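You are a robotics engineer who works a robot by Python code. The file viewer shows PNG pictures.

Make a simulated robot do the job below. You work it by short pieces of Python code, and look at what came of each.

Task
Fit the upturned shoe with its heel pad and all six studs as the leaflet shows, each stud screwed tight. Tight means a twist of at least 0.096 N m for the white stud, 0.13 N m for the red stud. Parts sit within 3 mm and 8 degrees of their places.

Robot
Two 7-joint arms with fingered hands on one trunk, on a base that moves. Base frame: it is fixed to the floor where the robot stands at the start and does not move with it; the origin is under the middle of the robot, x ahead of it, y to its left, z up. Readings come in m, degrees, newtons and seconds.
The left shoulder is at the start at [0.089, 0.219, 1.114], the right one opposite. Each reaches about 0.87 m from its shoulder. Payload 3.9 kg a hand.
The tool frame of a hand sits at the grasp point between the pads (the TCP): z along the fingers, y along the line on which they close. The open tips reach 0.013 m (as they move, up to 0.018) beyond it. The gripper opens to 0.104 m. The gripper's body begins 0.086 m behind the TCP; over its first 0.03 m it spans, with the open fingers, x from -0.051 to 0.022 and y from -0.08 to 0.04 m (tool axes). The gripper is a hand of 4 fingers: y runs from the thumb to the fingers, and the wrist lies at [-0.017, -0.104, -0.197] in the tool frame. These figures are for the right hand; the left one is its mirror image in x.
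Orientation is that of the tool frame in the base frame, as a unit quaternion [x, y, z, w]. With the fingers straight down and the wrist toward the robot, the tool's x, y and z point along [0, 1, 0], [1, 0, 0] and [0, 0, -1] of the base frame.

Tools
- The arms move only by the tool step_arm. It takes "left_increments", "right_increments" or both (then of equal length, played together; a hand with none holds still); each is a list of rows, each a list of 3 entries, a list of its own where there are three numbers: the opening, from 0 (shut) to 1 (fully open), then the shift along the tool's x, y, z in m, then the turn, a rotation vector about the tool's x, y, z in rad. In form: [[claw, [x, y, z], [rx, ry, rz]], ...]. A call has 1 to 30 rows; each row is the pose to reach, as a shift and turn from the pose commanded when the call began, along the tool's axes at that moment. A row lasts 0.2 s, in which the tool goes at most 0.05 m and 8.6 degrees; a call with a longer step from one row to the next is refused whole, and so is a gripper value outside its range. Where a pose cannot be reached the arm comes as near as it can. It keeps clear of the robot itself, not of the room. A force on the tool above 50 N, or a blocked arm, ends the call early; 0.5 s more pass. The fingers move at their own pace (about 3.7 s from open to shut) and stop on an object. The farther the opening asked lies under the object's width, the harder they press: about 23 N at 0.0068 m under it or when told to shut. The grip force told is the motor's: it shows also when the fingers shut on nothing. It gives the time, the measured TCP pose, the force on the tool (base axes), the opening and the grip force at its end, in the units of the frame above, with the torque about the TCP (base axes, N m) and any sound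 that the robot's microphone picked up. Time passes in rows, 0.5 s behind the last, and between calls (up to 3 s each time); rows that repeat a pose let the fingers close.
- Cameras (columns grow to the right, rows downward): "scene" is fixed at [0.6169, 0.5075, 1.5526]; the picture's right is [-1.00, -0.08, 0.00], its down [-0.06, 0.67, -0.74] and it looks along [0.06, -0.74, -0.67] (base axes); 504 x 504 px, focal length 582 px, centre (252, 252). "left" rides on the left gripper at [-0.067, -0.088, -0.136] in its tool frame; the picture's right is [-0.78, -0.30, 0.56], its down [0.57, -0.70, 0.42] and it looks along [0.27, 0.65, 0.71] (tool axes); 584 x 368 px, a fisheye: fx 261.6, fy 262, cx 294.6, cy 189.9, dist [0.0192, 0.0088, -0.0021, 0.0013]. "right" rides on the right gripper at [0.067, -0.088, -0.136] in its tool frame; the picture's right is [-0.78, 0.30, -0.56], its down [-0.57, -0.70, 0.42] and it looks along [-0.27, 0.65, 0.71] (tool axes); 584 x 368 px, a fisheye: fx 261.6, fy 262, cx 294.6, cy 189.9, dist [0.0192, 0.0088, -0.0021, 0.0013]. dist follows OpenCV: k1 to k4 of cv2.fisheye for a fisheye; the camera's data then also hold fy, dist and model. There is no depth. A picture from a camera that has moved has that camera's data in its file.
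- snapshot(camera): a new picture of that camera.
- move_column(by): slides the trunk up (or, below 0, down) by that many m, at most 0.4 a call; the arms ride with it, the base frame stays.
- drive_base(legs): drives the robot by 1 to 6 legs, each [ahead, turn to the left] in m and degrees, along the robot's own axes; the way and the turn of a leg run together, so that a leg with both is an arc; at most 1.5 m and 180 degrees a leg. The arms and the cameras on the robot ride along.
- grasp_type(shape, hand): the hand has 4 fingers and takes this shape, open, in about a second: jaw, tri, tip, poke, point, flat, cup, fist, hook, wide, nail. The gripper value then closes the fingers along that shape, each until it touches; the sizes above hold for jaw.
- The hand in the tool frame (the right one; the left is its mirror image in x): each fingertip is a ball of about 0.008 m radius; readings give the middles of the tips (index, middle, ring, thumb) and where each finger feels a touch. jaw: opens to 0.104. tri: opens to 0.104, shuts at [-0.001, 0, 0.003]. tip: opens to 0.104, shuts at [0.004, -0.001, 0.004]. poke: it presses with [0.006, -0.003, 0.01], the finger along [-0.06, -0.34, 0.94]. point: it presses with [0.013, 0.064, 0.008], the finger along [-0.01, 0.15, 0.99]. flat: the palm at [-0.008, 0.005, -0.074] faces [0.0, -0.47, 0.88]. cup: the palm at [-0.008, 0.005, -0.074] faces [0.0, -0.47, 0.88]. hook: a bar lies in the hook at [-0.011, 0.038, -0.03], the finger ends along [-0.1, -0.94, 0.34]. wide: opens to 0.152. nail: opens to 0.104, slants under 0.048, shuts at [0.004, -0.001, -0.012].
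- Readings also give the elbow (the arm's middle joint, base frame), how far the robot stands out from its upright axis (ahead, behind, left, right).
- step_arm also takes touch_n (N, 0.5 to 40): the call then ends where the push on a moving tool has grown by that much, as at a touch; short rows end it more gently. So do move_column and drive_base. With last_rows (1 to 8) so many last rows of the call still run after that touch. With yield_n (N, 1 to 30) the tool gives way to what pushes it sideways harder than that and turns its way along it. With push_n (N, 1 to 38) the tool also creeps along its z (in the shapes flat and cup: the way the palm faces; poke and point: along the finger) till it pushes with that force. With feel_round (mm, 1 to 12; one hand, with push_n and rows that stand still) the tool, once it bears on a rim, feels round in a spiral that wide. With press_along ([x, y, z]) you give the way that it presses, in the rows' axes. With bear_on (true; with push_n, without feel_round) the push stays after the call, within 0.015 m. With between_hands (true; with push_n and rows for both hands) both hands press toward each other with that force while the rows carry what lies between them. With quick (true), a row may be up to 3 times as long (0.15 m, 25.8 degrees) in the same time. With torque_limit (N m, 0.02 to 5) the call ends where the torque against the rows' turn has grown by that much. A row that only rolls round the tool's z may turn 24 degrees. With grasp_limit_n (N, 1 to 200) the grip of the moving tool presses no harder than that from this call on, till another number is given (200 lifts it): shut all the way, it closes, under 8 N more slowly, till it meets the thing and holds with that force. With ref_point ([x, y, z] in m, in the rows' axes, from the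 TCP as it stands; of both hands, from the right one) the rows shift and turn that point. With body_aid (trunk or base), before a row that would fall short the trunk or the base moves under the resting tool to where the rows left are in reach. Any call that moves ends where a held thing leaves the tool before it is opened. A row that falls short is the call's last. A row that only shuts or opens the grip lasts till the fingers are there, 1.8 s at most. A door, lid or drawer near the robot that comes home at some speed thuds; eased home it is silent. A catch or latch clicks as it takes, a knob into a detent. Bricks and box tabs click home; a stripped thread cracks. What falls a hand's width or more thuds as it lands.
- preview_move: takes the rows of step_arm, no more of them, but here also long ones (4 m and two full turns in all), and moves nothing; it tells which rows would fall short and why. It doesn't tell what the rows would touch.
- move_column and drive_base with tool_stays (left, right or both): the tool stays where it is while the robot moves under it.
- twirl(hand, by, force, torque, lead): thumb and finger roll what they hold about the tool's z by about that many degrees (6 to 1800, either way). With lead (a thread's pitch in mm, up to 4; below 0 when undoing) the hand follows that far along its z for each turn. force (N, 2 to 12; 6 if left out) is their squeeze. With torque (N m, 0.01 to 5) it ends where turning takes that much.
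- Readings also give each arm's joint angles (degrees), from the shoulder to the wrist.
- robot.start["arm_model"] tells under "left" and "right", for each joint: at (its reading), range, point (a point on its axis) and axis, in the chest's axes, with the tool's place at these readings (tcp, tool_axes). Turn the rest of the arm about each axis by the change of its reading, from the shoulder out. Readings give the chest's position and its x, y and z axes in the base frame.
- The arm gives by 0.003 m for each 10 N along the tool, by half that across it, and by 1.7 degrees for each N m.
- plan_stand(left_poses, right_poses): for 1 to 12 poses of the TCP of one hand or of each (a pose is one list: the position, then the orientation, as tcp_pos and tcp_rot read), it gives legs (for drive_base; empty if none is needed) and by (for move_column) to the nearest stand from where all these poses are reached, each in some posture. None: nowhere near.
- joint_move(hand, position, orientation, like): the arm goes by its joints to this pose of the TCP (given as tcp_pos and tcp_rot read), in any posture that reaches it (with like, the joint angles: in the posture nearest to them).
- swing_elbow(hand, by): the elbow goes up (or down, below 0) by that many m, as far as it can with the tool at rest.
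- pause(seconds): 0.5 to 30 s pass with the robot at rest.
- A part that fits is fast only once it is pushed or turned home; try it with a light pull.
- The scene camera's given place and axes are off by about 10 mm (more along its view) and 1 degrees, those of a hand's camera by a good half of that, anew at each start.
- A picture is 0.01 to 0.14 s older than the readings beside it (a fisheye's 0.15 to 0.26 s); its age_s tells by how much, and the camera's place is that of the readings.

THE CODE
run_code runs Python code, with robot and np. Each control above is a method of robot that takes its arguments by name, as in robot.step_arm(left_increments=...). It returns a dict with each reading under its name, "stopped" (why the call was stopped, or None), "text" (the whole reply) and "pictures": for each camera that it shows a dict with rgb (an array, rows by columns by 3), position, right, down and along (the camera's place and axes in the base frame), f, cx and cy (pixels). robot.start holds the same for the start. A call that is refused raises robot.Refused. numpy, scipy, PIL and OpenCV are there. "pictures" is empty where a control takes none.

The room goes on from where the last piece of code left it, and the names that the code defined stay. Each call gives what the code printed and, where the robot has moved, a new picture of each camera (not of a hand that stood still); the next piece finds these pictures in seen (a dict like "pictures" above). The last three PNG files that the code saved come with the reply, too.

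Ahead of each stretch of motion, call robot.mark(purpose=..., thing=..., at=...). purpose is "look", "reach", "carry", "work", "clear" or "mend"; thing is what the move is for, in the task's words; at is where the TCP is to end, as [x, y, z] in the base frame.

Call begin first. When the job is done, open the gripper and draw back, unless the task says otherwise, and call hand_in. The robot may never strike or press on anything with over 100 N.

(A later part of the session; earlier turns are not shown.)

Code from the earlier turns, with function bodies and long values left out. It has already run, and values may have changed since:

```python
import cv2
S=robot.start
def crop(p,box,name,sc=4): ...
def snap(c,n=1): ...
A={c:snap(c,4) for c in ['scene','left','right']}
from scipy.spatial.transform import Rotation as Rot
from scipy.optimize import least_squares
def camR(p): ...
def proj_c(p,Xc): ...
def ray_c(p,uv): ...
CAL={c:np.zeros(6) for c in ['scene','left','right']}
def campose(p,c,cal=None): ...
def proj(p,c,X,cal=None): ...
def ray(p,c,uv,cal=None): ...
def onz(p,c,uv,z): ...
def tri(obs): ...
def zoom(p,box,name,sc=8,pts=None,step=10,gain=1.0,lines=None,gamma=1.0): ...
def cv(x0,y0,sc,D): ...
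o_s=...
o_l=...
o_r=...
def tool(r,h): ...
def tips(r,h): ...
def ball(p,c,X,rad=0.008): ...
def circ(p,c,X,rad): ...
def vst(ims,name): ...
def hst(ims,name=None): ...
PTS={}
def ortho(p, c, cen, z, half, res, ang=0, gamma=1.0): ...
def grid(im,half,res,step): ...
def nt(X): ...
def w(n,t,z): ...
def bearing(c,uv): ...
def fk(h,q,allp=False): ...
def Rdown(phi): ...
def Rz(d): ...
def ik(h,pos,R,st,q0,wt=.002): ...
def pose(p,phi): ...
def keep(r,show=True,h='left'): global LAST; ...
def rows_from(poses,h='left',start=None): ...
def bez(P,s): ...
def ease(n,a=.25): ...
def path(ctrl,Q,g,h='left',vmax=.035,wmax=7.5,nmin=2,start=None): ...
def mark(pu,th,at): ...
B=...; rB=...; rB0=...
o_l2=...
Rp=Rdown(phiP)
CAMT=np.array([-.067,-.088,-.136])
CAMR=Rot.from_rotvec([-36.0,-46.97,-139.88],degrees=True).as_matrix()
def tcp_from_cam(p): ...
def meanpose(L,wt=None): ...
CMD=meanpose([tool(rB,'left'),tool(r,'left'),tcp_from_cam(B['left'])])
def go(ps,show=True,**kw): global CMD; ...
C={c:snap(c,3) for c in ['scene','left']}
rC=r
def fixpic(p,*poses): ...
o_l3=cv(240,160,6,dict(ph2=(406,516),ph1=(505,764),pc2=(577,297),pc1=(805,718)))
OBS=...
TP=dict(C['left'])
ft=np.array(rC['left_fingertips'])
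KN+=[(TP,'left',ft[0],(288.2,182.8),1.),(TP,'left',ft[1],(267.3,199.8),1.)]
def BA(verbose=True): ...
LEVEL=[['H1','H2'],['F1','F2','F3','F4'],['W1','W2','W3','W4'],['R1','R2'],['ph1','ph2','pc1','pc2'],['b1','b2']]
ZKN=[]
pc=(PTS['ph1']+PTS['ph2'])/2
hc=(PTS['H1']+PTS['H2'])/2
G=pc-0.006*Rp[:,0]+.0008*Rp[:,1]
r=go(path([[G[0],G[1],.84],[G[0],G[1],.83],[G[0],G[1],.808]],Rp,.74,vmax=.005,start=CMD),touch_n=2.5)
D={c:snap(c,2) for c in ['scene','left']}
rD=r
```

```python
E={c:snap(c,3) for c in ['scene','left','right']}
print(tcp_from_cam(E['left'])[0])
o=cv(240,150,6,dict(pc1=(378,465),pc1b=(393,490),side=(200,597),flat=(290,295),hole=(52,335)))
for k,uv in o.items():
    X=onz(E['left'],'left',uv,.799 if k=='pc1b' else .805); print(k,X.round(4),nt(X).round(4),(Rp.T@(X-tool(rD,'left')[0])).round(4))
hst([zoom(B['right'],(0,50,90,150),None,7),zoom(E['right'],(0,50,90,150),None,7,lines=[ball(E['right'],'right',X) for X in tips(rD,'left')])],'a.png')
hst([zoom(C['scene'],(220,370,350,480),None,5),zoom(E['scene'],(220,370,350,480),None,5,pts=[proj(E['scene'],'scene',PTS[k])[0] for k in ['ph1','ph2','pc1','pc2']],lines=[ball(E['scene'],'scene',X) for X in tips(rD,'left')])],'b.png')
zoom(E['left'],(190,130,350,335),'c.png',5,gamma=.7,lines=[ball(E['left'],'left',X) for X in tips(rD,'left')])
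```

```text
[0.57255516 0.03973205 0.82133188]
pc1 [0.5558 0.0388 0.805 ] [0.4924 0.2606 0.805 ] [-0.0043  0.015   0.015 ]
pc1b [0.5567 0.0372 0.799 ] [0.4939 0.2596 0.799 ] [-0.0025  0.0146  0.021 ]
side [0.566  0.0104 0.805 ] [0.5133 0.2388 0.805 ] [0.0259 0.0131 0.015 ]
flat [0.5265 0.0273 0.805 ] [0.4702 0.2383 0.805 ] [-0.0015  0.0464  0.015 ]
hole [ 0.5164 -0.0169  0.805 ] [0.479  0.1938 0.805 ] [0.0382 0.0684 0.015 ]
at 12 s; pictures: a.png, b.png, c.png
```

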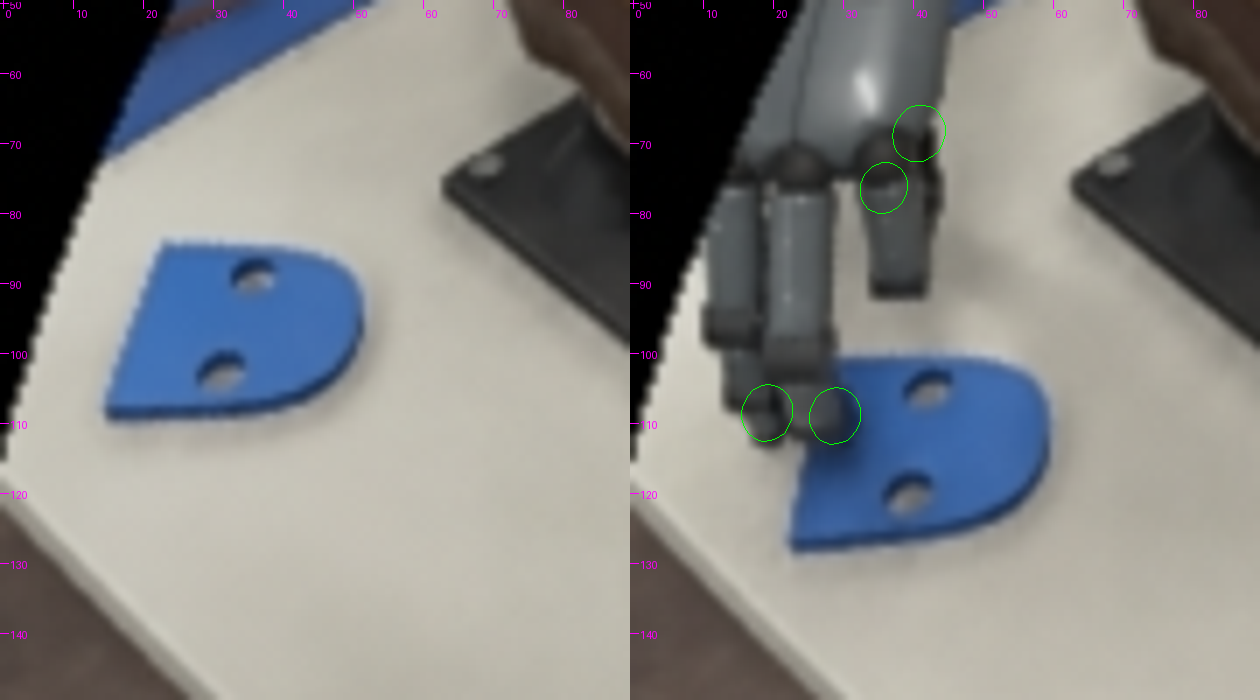

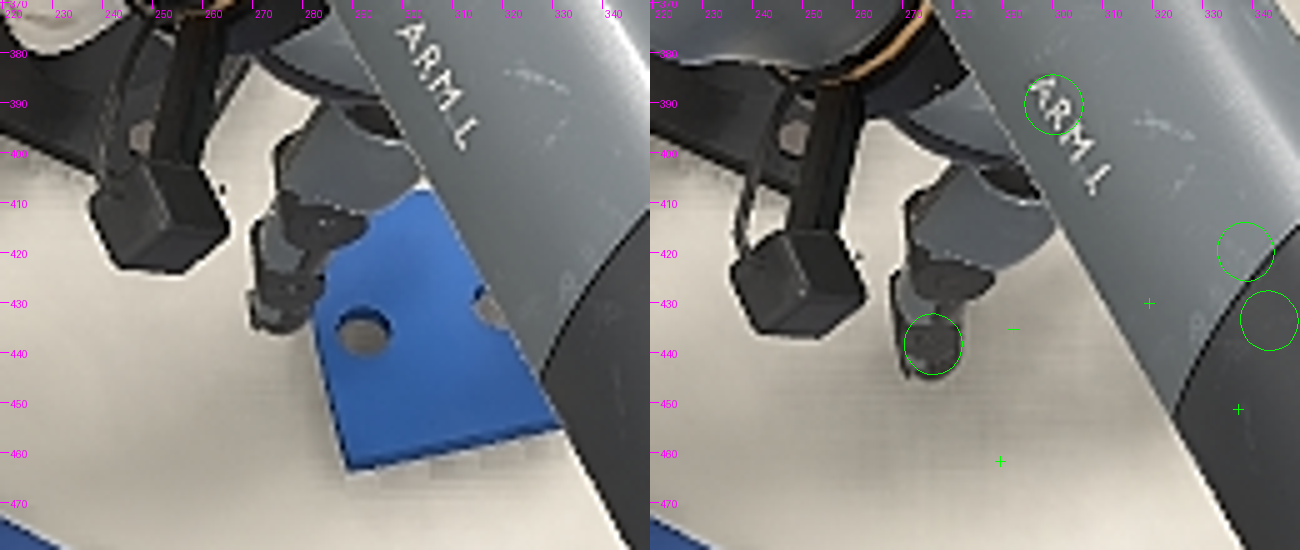

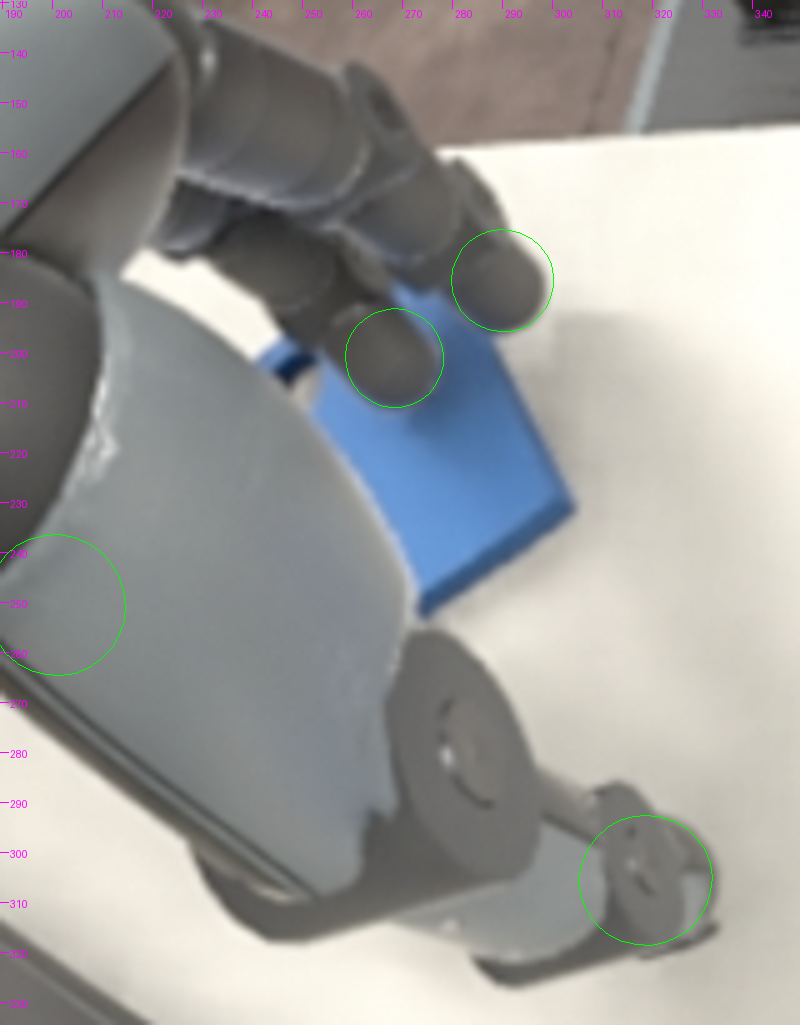

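```python
ob=cv(0,50,7,dict(ph1=(253,275),ph2=(220,370))); oe=cv(0,50,7,dict(ph1=(928-630,387),ph2=(908-630,493)))
NP={}
for k in ob:
    a=onz(B['right'],'right',ob[k],.805); b=onz(B['right'],'right',oe[k],.805); NP[k]=PTS[k]+b-a; print(k,a-PTS[k],NP[k])
pc2=(NP['ph1']+NP['ph2'])/2; d=NP['ph2']-NP['ph1']; print(pc2,nt(pc2),np.degrees(np.arctan2(d[1],d[0])),np.linalg.norm(d))
hst([grid(ortho(E[c],c,pc2,.805,.05,.0002,-71),.05,.0002,.01) for c in ['left','right']],'a.png')
```

```text
ph1 [0.00001922 0.00202397 0.00015416] [ 0.55773758 -0.0011031   0.80484584]
ph2 [-0.00015612  0.00229973  0.00019367] [ 0.51979412 -0.01573503  0.80480633]
[ 0.53876585 -0.00841906  0.80482608] [0.49597972 0.21057929 0.80482608] -158.912144009882 0.04066694870741664
at 12 s; pictures: a.png
```

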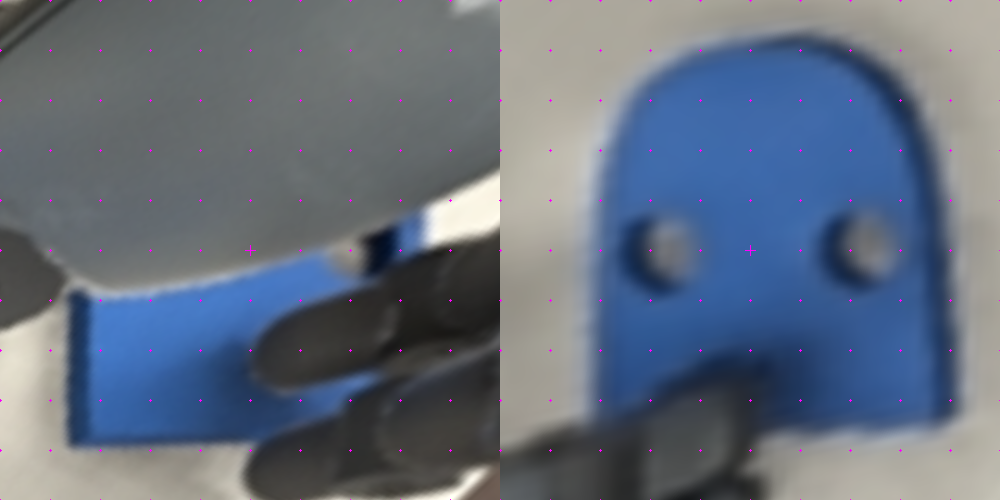

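```python
CMD=(np.array([CMD[0][0],CMD[0][1],.8203]),CMD[1])
Rp=Rdown(-159.5); pc=pc2+.0022*Rp[:,1]; G=pc-0.006*Rp[:,0]
mark('mend','heel pad',[G[0],G[1],.813])
r=go(path([CMD[0]+[0,0,.022],[G[0],G[1],.845],[G[0],G[1],.828]],Rp,.78,vmax=.02,start=CMD))
F={c:snap(c,2) for c in ['left','right']}; rF=r; F['left']=fixpic(F['left'],tool(r,'left'),CMD)
hst([grid(ortho(F[c],c,pc,.8055,.05,.0002,-69.5),.05,.0002,.01) for c in ['left','right']],'a.png')
```

```text
t 13.7 stopped None | tcp [ 0.5333 -0.0048  0.8271] nt [0.4895 0.2117 0.8271] phi -159.64 zax [ 0.0021 -0.0039 -1.    ]
    {'wrist_force': [0.0, 0.4, -0.6], 'torque': [0.0, 0.0, 0.0], 'finger_gap': 0.0797, 'gripper_force': 0.2, 'shape': 'tri', 'fingertips': [[-0.0108, 0.0484, 0.0041], [0.0109, 0.0495, 0.0041], [0.0306, -0.0076, -0.0545], [0.0, -0.0492, 0.0028]], 'joint angles': [38.2, 63.1, -35.0, 109.0, 111.1, -97.6, -85.6], 'elbow': [0.4377, 0.3044, 1.0163], "joints allow a turn about the tool's z of": [110.0, -180.0]} {}
    meas-cmd mm [array([-1.3, -1.2, -0.9])] [array([-0.22, -0.12, -0.14])]
at 14 s; pictures: scene, left, a.png
```

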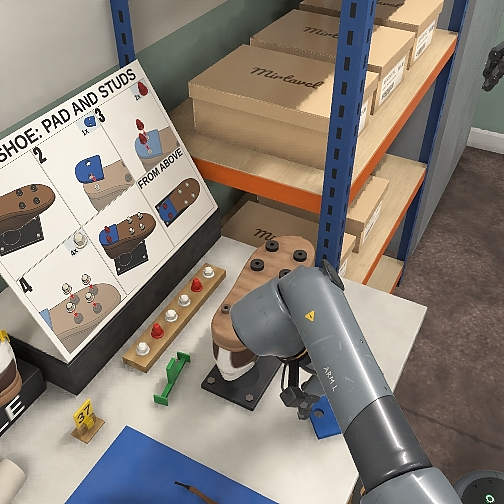

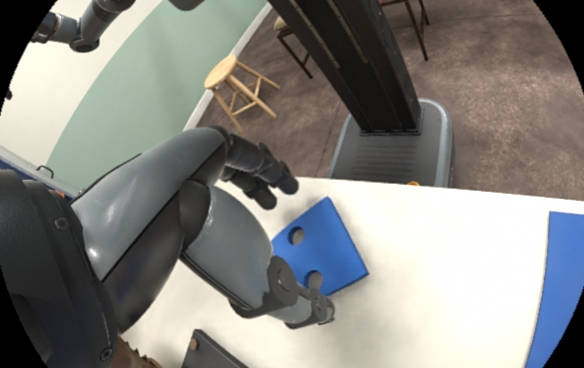

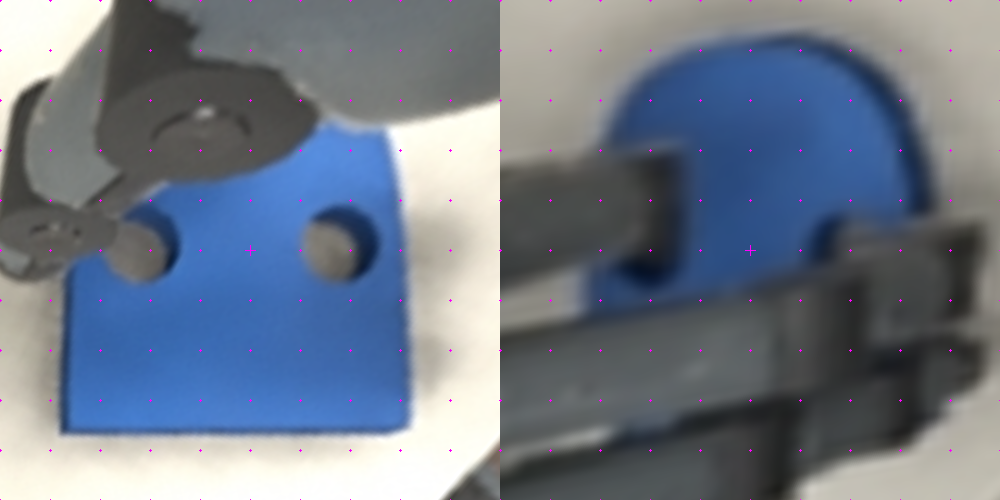

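```python
pc=pc-.0019*Rp[:,1]+.0012*Rp[:,0]; G=pc-0.006*Rp[:,0]
CMD=(F['left']['tcp'][0],CMD[1])
mark('reach','heel pad',[G[0],G[1],.813])
r=go(path([[G[0],G[1],.823],[G[0],G[1],.82],[G[0],G[1],.808]],Rp,.78,vmax=.0035,start=CMD),touch_n=2.5)
D={c:snap(c,2) for c in ['left','right']}; rD=r; D['left']=fixpic(D['left'],tool(r,'left')); print(D['left']['tcp'][0],G)
hst([grid(ortho(D[c],c,pc,.8055,.05,.0002,-69.5),.05,.0002,.01) for c in ['left','right']],'a.png')
```

```text
t 15.7 stopped stopped in row 8 (left hand): the force on the tool changed by as much as was asked; the commanded pose now lies on the row's line, as far along as the tool got | tcp [ 0.5375 -0.0024  0.8126] nt [0.4924 0.2156 0.8126] phi -159.64 zax [ 0.001  -0.0056 -1.    ]
    {'wrist_force': [-1.0, 0.3, 0.7], 'torque': [-0.02, -0.02, 0.01], 'finger_gap': 0.0797, 'gripper_force': 0.0, 'shape': 'tri', 'fingertips': [[-0.0108, 0.0484, 0.0041], [0.0109, 0.0495, 0.0041], [0.0306, -0.0076, -0.0545], [0.0, -0.0492, 0.0028]], 'joint angles': [37.5, 62.1, -35.8, 107.6, 109.6, -97.1, -87.1], 'elbow': [0.4384, 0.3083, 1.0097], "joints allow a turn about the tool's z of": [110.0, -180.0]} {'stopped in row 8 (left hand)': "the force on the tool changed by as much as was asked; the commanded pose now lies on the row's line, as far along as the tool got"}
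    meas-cmd mm [array([0.7, 1.6, 4.6])] [array([-0.32, -0.06, -0.14])]
[ 0.53652569 -0.00280829  0.81337739] [ 0.53680385 -0.0040281   0.80482608]
at 16 s; pictures: scene, left, a.png
```

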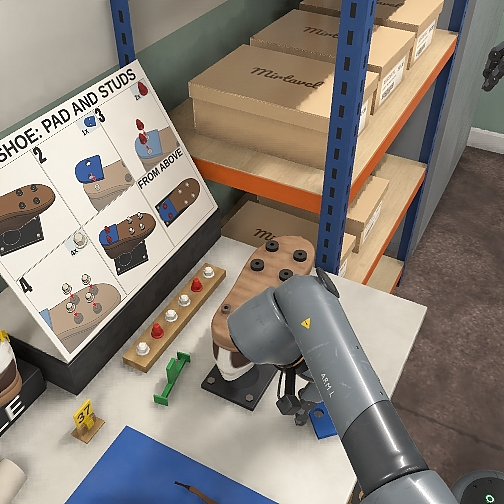

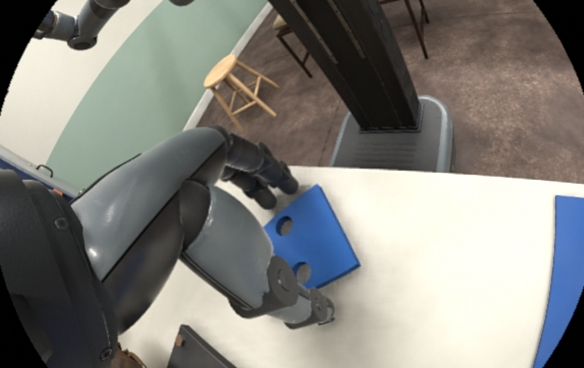

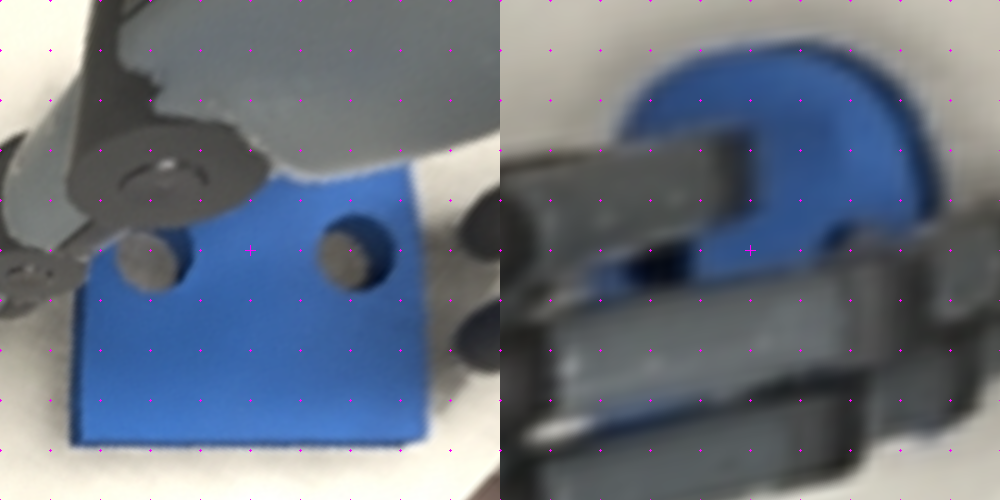

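```python
CMD=(D['left']['tcp'][0],CMD[1])
p=CMD[0]+[0,0,.0005]
r=go([(0.5,p,Rp)]*6,grasp_limit_n=8)
print(r['text'][:900])
D={c:snap(c,2) for c in ['left','right']}; rD=r; D['left']=fixpic(D['left'],tool(r,'left'),CMD)
hst([grid(ortho(D[c],c,pc,.8055,.05,.0002,-69.5),.05,.0002,.01) for c in ['left','right']],'a.png')
zoom(D['left'],(230,150,390,325),'b.png',6,gamma=.7)
```

```text
t 17.7 stopped None | tcp [ 0.5368 -0.0022  0.8141] nt [0.4917 0.2155 0.8141] phi -159.64 zax [ 0.0021 -0.0039 -1.    ]
    {'wrist_force': [0.5, 0.8, 1.0], 'mean force': [0.3, 0.22, 1.22], 'torque': [-0.02, -0.09, 0.01], 'finger_gap': 0.062, 'gripper_force': 5.4, 'shape': 'tri', 'fingertips': [[-0.0103, 0.0394, 0.0042], [0.0106, 0.039, 0.0037], [0.0296, -0.0053, -0.0601], [0.0006, -0.0387, 0.0023]], 'touch': [[-0.0102, 0.0335, 0.0069], [0.0113, 0.0329, 0.0062], None, [-0.0003, -0.0334, 0.0072]], 'joint angles': [37.4, 62.4, -35.8, 107.8, 109.6, -97.1, -87.1], 'elbow': [0.4375, 0.305, 1.0118], "joints allow a turn about the tool's z of": [110.0, -180.0]} {}
    meas-cmd mm [array([0.3, 0.6, 0.2])] [array([-0.22, -0.12, -0.14])]
t: 17.7
left_tcp_pos: [0.5368, -0.0022, 0.8141]
left_tcp_rot: [0.821, -0.571, 0.002, 0.001]
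left_wrist_force: [0.5, 0.8, 1.0]
left_mean force: [0.3, 0.22, 1.22]
left_torque: [-0.02, -0.09, 0.01]
left_finger_gap: 0.062
left_gripper_force: 5.4
left_shape: tri
left_fingertips: [[-0.0103, 0.0394, 0.0042], [0.0106, 0.039, 0.0037], [0.0296, -0.0053, -0.0601], [0.0006, -0.0387, 0.0023]]
left_touch: [[-0.0102, 0.0335, 0.0069], [0.0113, 0.0329, 0.0062], -, [-0.0003, -0.0334, 0.0072]]
left_joint angles: [37.4, 62.4, -35.8, 107.8, 109.6, -97.1, -87.1]
left_elbow: [0.4375, 0.305, 1.0118]
right_tcp_pos: [0.2518, -0.3803, 1.1407]
right_tcp_rot: [0.84, 0.542, 0.0, 0.001]
right_wrist_force: [-0.3, -1.4, 0.3]
right_mean force: [-0.17, -0.21, -0.09]
right_torque: [0.05, 0.01, -0.01]
right_finger_gap: 0.1037
right_gripper_force: 0.0
right_shape: jaw
right_fingertips: [[0.0114, 0.0598, 0.003], [-0.011, 0.05
at 18 s; pictures: scene, left, a.png, b.png
```

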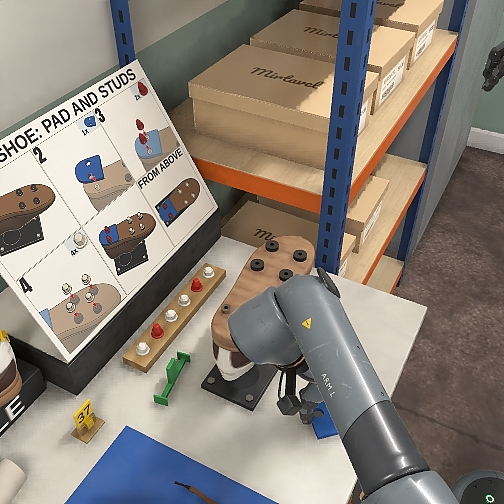

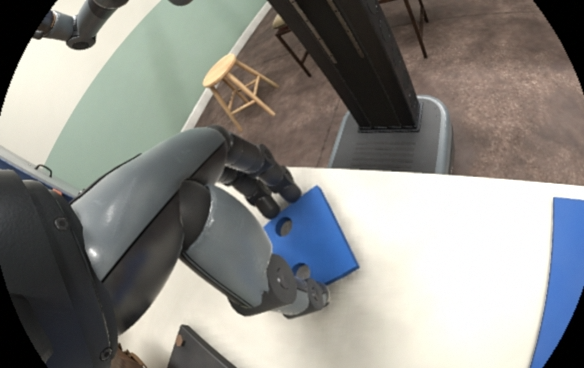

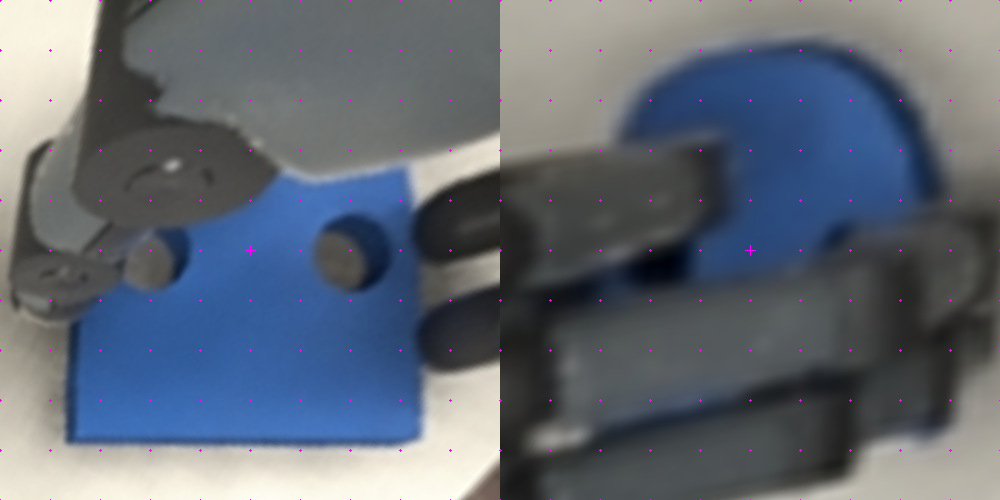

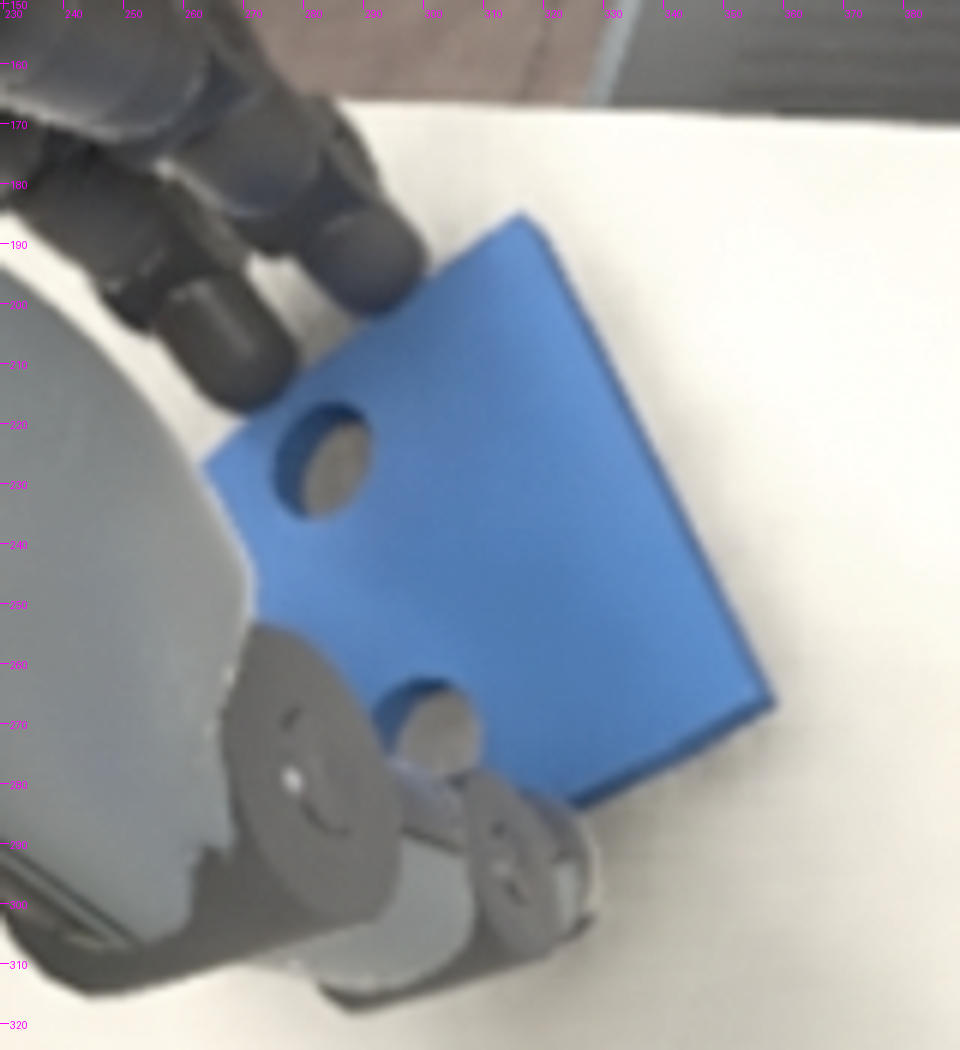

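```python
mark('carry','heel pad',hc+[0,0,.009])
r=go(path([CMD[0]+[0,0,.018]],Rp,.5,vmax=.007,start=CMD))
E={c:snap(c,2) for c in ['left','right']}; rE=r; E['left']=fixpic(E['left'],tool(r,'left'),CMD)
zoom(E['left'],(230,150,390,325),'b.png',6,gamma=.7)
```

```text
t 18.7 stopped stopped in row 4 (left hand): the held thing left the tool; the commanded pose is now the measured one | tcp [ 0.5359 -0.003   0.8313] nt [0.4912 0.2144 0.8313] phi -159.64 zax [ 0.0026 -0.0067 -1.    ]
    {'wrist_force': [-0.1, -0.7, 0.0], 'torque': [-0.02, 0.0, 0.0], 'finger_gap': 0.0499, 'gripper_force': 0.1, 'shape': 'tri', 'fingertips': [[-0.0101, 0.0326, 0.0036], [0.0103, 0.0326, 0.0042], [0.0307, -0.0067, -0.0567], [-0.0003, -0.0316, 0.0035]], 'joint angles': [38.3, 63.1, -34.4, 108.6, 111.3, -98.1, -85.7], 'elbow': [0.4396, 0.3113, 1.0131], "joints allow a turn about the tool's z of": [110.0, -180.0]} {'stopped in row 4 (left hand)': 'the held thing left the tool; the commanded pose is now the measured one'}
    meas-cmd mm [array([-0.6, -0.2, -0.6])] [array([-0.38, -0.15, -0.14])]
at 19 s; pictures: scene, left, b.png
```

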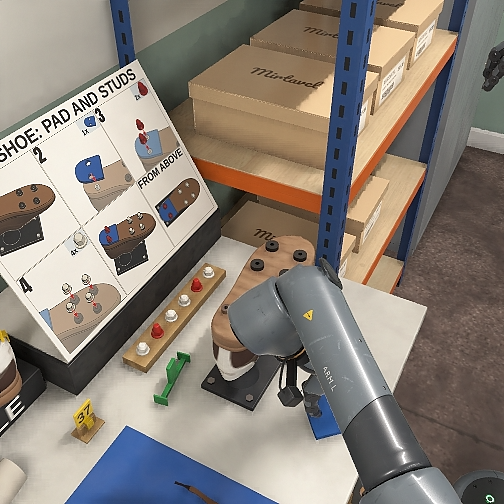

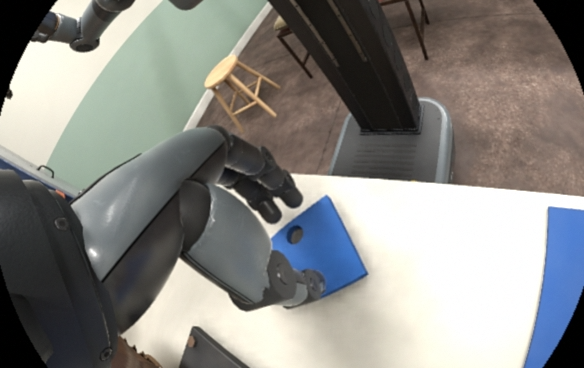

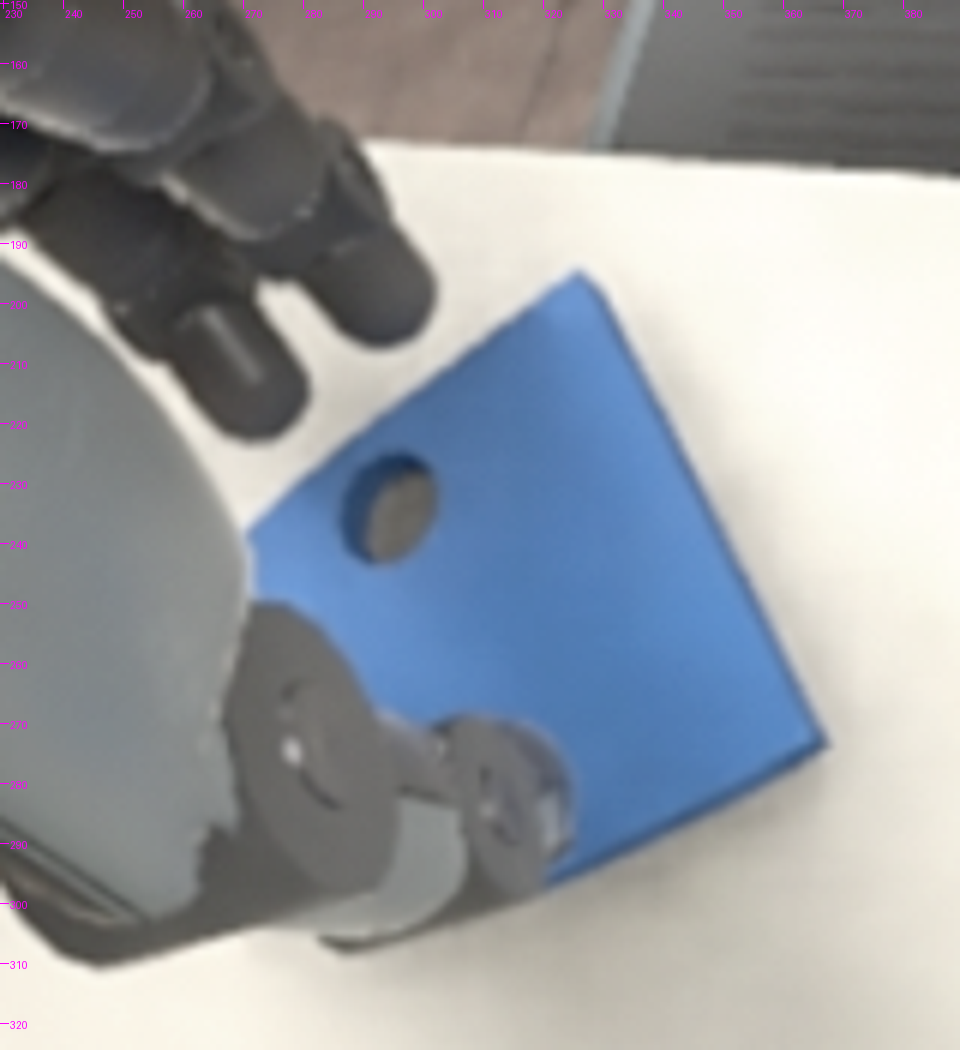

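```python
X=onz(E['left'],'left',cv(230,150,6,dict(a=(390,509)))['a'],.8065); pc=X-.02*Rp[:,1]; print(pc)
CMD=meanpose([tool(rE,'left'),E['left']['tcp']])
G=pc-0.006*Rp[:,0]; Rg=Rp@Rot.from_euler('x',-.8,degrees=True).as_matrix()
mark('mend','heel pad',[G[0],G[1],.812])
r=go([(.75,[G[0],G[1],z],Rg) for z in [.830,.828,.826,.824,.822,.818,.815,.8135]])
r=go([(.75,CMD[0],Rg)]*4+[(.5,CMD[0],Rg)]*5,push_n=4,grasp_limit_n=7)
print(r['text'].split('\n')[-1])
D={c:snap(c,2) for c in ['left','right']}; rD=r; D['left']=fixpic(D['left'],tool(r,'left')); print(D['left']['tcp'][0])
zoom(D['left'],(230,150,390,325),'b.png',6,gamma=.7)
```

```text
[ 0.53891963 -0.01114298  0.8065    ]
t 20.7 stopped None | tcp [ 0.5363 -0.0067  0.8138] nt [0.493  0.2112 0.8138] phi -159.64 zax [-0.0111 -0.002  -0.9999]
    {'wrist_force': [0.2, 0.4, 1.2], 'torque': [0.0, -0.05, 0.0], 'finger_gap': 0.0782, 'gripper_force': 0.2, 'shape': 'tri', 'fingertips': [[-0.0109, 0.046, 0.0029], [0.011, 0.0469, 0.0046], [0.0301, -0.007, -0.0544], [-0.0003, -0.0485, 0.0028]], 'joint angles': [37.7, 61.4, -35.9, 106.7, 109.8, -97.6, -87.1], 'elbow': [0.4404, 0.3041, 1.0052], "joints allow a turn about the tool's z of": [110.0, -180.0]} {}
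    meas-cmd mm [array([-0.5, -1.2,  0.3])] [array([ 0.16, -0.11, -0.14])]
t 23.1 stopped None | tcp [ 0.5365 -0.0068  0.8142] nt [0.4933 0.2111 0.8142] phi -159.64 zax [-0.0084 -0.0015 -1.    ]
    {'wrist_force': [-0.5, 0.5, 4.3], 'mean force': [0.14, 0.38, 3.83], 'torque': [0.02, -0.1, 0.02], 'finger_gap': 0.0619, 'gripper_force': 7.0, 'shape': 'tri', 'fingertips': [[-0.0094, 0.039, 0.0041], [0.0109, 0.0381, 0.004], [0.0305, -0.0066, -0.0624], [0.0004, -0.0397, 0.0028]], 'touch': [[-0.0112, 0.0332, 0.0062], [0.0112, 0.0336, 0.0082], None, [-0.0012, -0.0372, 0.0075]], 'joint angles': [37.7, 61.4, -35.8, 106.8, 109.7, -97.6, -87.0], 'elbow': [0.4383, 0.3009, 1.0071], "joints allow a turn about the tool's z of": [110.0, -180.0]} {}
    meas-cmd mm [array([-0.3, -1.3,  0.7])] [array([ 0.19, -0.27, -0.14])]
chest axes: [[0.9105, -0.4135, 0.0003], [0.4135, 0.9105, 0.0002], [-0.0003, 0.0, 1.0]]
[ 0.53646567 -0.00592716  0.81352799]
at 23 s; pictures: scene, left, b.png
```

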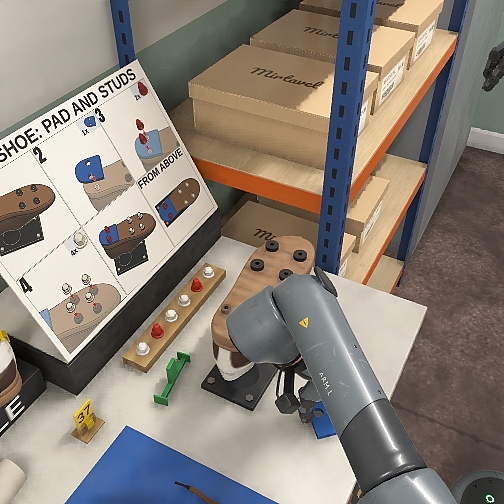

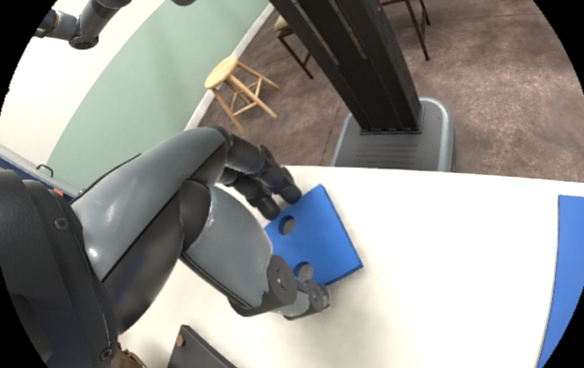

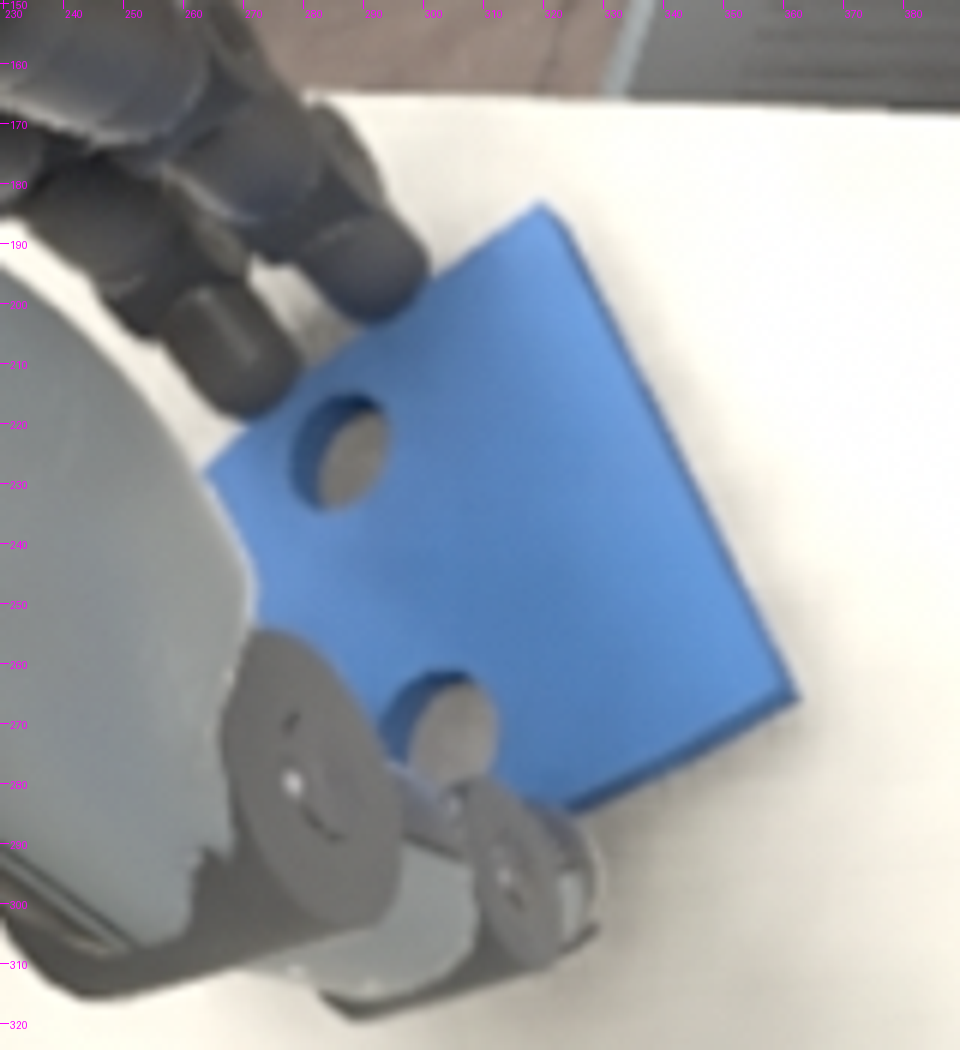

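```python
CMD=(np.array([G[0],G[1]-.0004,.8125]),Rg)
mark('carry','heel pad',hc+[0,0,.009])
r=go([(.5,CMD[0]+[0,0,z],Rg) for z in [.002,.005,.009,.012]],grasp_limit_n=5)
E={c:snap(c,2) for c in ['left','right']}; rE=r; E['left']=fixpic(E['left'],tool(r,'left'),CMD)
zoom(E['left'],(230,150,390,325),'b.png',6,gamma=.7)
```

```text
t 24.2 stopped None | tcp [ 0.5366 -0.0055  0.8243] nt [0.4928 0.2124 0.8243] phi -159.64 zax [-0.0123 -0.0036 -0.9999]
    {'wrist_force': [-0.6, 0.4, 0.2], 'torque': [-0.03, -0.01, 0.02], 'finger_gap': 0.062, 'gripper_force': 5.0, 'shape': 'tri', 'fingertips': [[-0.0094, 0.039, 0.0041], [0.0109, 0.0381, 0.004], [0.0303, -0.005, -0.0632], [0.0004, -0.0397, 0.0028]], 'touch': [[-0.0101, 0.0323, 0.006], [0.0118, 0.0326, 0.0055], None, [0.0002, -0.0345, 0.0064]], 'joint angles': [38.2, 61.9, -34.9, 107.4, 111.0, -98.3, -86.1], 'elbow': [0.4389, 0.3067, 1.0101], "joints allow a turn about the tool's z of": [110.0, -180.0]} {}
    meas-cmd mm [array([-0.2,  0.4, -0.2])] [array([ 0.07, -0.05, -0.14])]
at 24 s; pictures: scene, left, b.png
```

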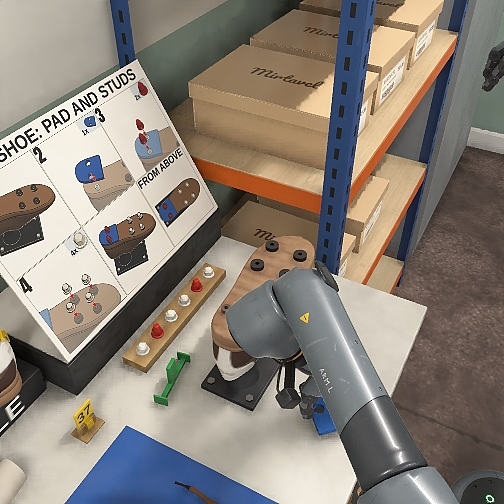

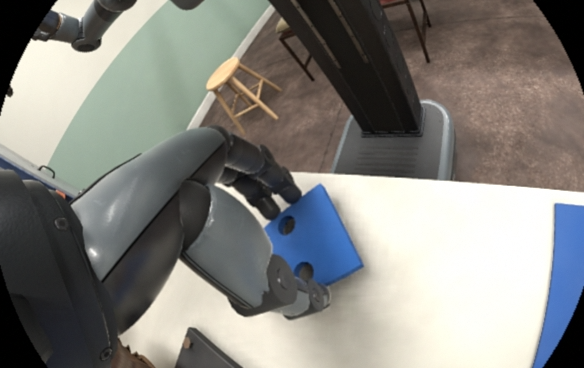

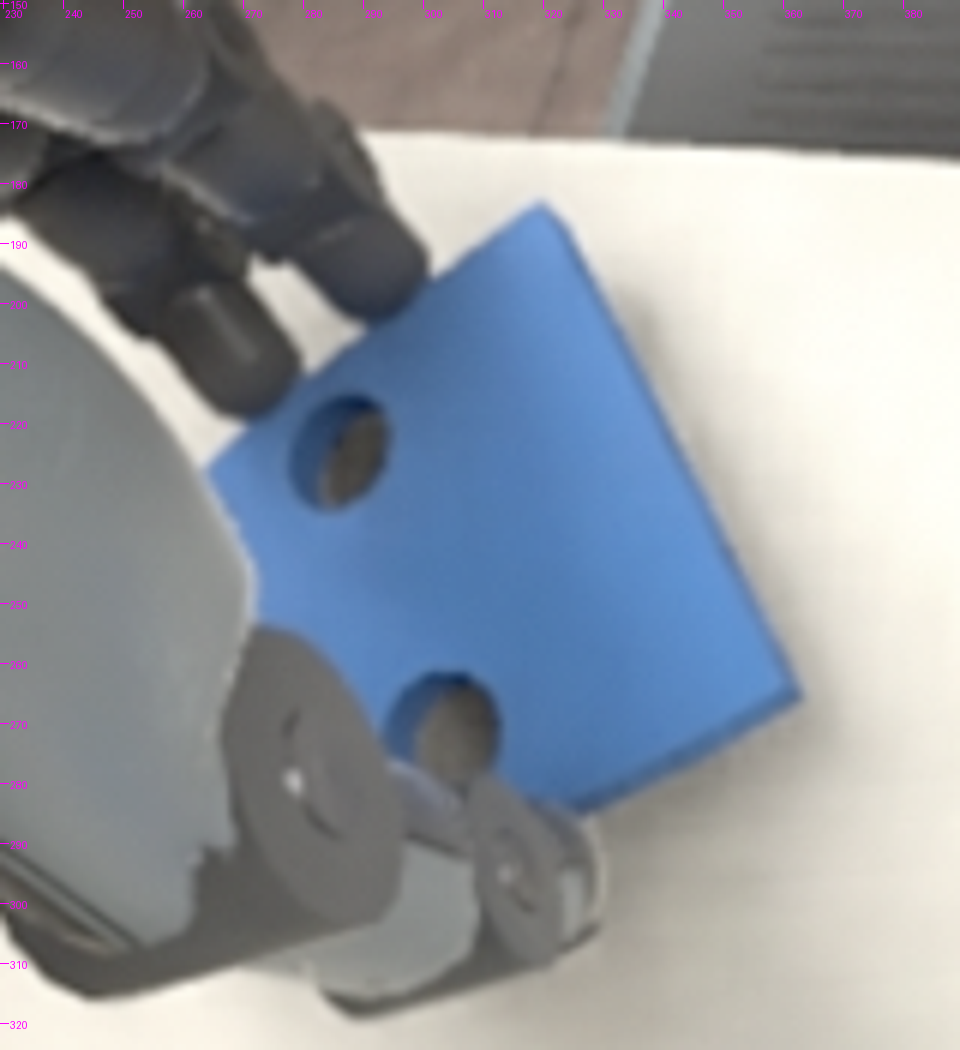

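```python
def shift(a,b,box):
    f=lambda p:cv2.resize((p['rgb'][box[1]:box[3],box[0]:box[2]].astype(np.float32)@np.array([-1,0,1],np.float32)),None,fx=4,fy=4,interpolation=cv2.INTER_CUBIC)
    M=np.eye(2,3,dtype=np.float32); _,M=cv2.findTransformECC(f(a),f(b),M,cv2.MOTION_TRANSLATION); return (M[:,2]/4).round(2)
bx=[(345,250,370,278),(308,178,332,200),(275,212,298,238)]
print([shift(D['left'],E['left'],b) for b in bx])
r=go(path([CMD[0]+[0,0,.015]],Rg,.5,vmax=.007,start=CMD))
F={c:snap(c,2) for c in ['left','right']}; rF=r; F['left']=fixpic(F['left'],tool(r,'left'),CMD)
print([shift(E['left'],F['left'],b) for b in bx])
oo=cv(230,150,6,dict(ph2=(340,454),ph1=(443,735),pc2=(542,200),pc1=(795,682)))
PT={k:onz(TP,'left',uv,.0067) for k,uv in oo.items()}; print(PT)
```

```text
[array([0.66, 0.24], dtype=float32), array([ 0.13, -0.21], dtype=float32), array([0.13, 0.02], dtype=float32)]
t 25.1 stopped None | tcp [ 0.537  -0.0053  0.8374] nt [0.4931 0.2127 0.8374] phi -159.64 zax [-0.0134 -0.0053 -0.9999]
    {'wrist_force': [-0.2, -0.5, -0.4], 'torque': [0.0, -0.01, 0.01], 'finger_gap': 0.062, 'gripper_force': 4.7, 'shape': 'tri', 'fingertips': [[-0.0094, 0.039, 0.0041], [0.0109, 0.0381, 0.004], [0.0303, -0.005, -0.0632], [0.0004, -0.0397, 0.0028]], 'touch': [[-0.0116, 0.0337, 0.0064], [0.0104, 0.0318, 0.0064], None, [-0.0004, -0.034, 0.006]], 'joint angles': [39.0, 62.4, -33.9, 107.9, 112.4, -99.3, -85.0], 'elbow': [0.4411, 0.3052, 1.0169], "joints allow a turn about the tool's z of": [110.0, -220.0]} {}
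    meas-cmd mm [array([ 0.2,  0.6, -2.1])] [array([-0.02,  0.02, -0.14])]
[array([0.38, 0.11], dtype=float32), array([-0.06,  0.1 ], dtype=float32), array([0.19, 0.22], dtype=float32)]
{'ph2': array([0.00379405, 0.01920178, 0.0067    ]), 'ph1': array([ 0.00365083, -0.02026629,  0.0067    ]), 'pc2': array([-0.03326516,  0.03323346,  0.0067    ]), 'pc1': array([-0.03390351, -0.0353776 ,  0.0067    ])}
at 25 s; pictures: scene, left
```

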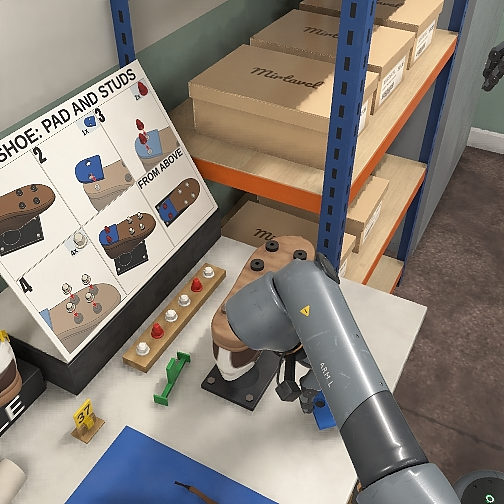

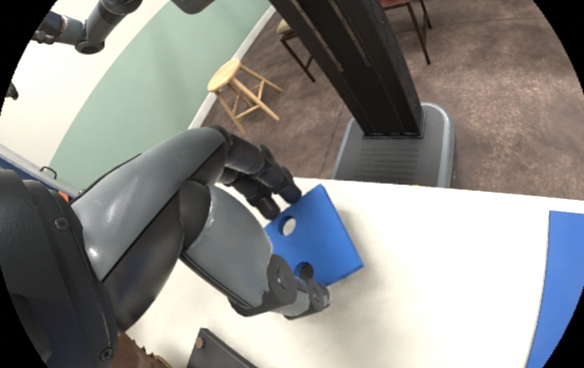

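```python
from scipy.ndimage import map_coordinates
def prof(p,a,b,ch):
    a=np.array(a);b=np.array(b);d=(b-a)/np.linalg.norm(b-a);n=np.array([-d[1],d[0]])
    s=np.arange(-5,5.01,.5); P=a+np.linspace(0,1,20)[:,None,None]*(b-a)+s[None,:,None]*n
    v=map_coordinates((p['rgb'][...,ch]/255.),[P[...,1],P[...,0]],order=3).mean(0); return v
for a,b in [((335,278),(355,268.5)),((330,202),(355,251)),((304,193.5),(316,185.5))]:
    for p in (D,E,F):
        v=prof(p['left'],a,b,0); print((v*100).round(0).astype(int))
    print()
hst([zoom(p['left'],(295,245,370,320),None,6) for p in (D,E,F)],'a.png')
```

```text
[23 23 23 23 23 24 23 23 21 19 17 16 16 18 23 30 37 44 49 52 53]
[22 22 22 22 22 22 22 22 21 20 19 19 19 20 23 26 31 35 39 41 43]
[22 22 22 22 22 22 23 22 22 21 20 19 20 21 23 28 33 40 45 49 51]

[87 86 85 84 82 78 70 59 46 34 28 26 27 29 29 30 29 29 29 29 28]
[65 64 63 62 60 55 49 41 34 29 27 27 27 28 28 28 27 27 27 27 27]
[67 67 66 65 63 58 52 43 35 29 27 27 27 28 28 27 27 27 27 27 26]

[87 86 86 86 86 85 85 84 80 72 60 48 37 30 27 27 27 27 27 27 27]
[85 85 85 84 84 84 84 82 77 69 57 45 34 28 25 24 24 24 24 24 25]
[94 94 94 94 94 94 94 92 87 78 64 49 36 27 24 23 23 23 23 24 24]
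at 25 s; pictures: a.png
```

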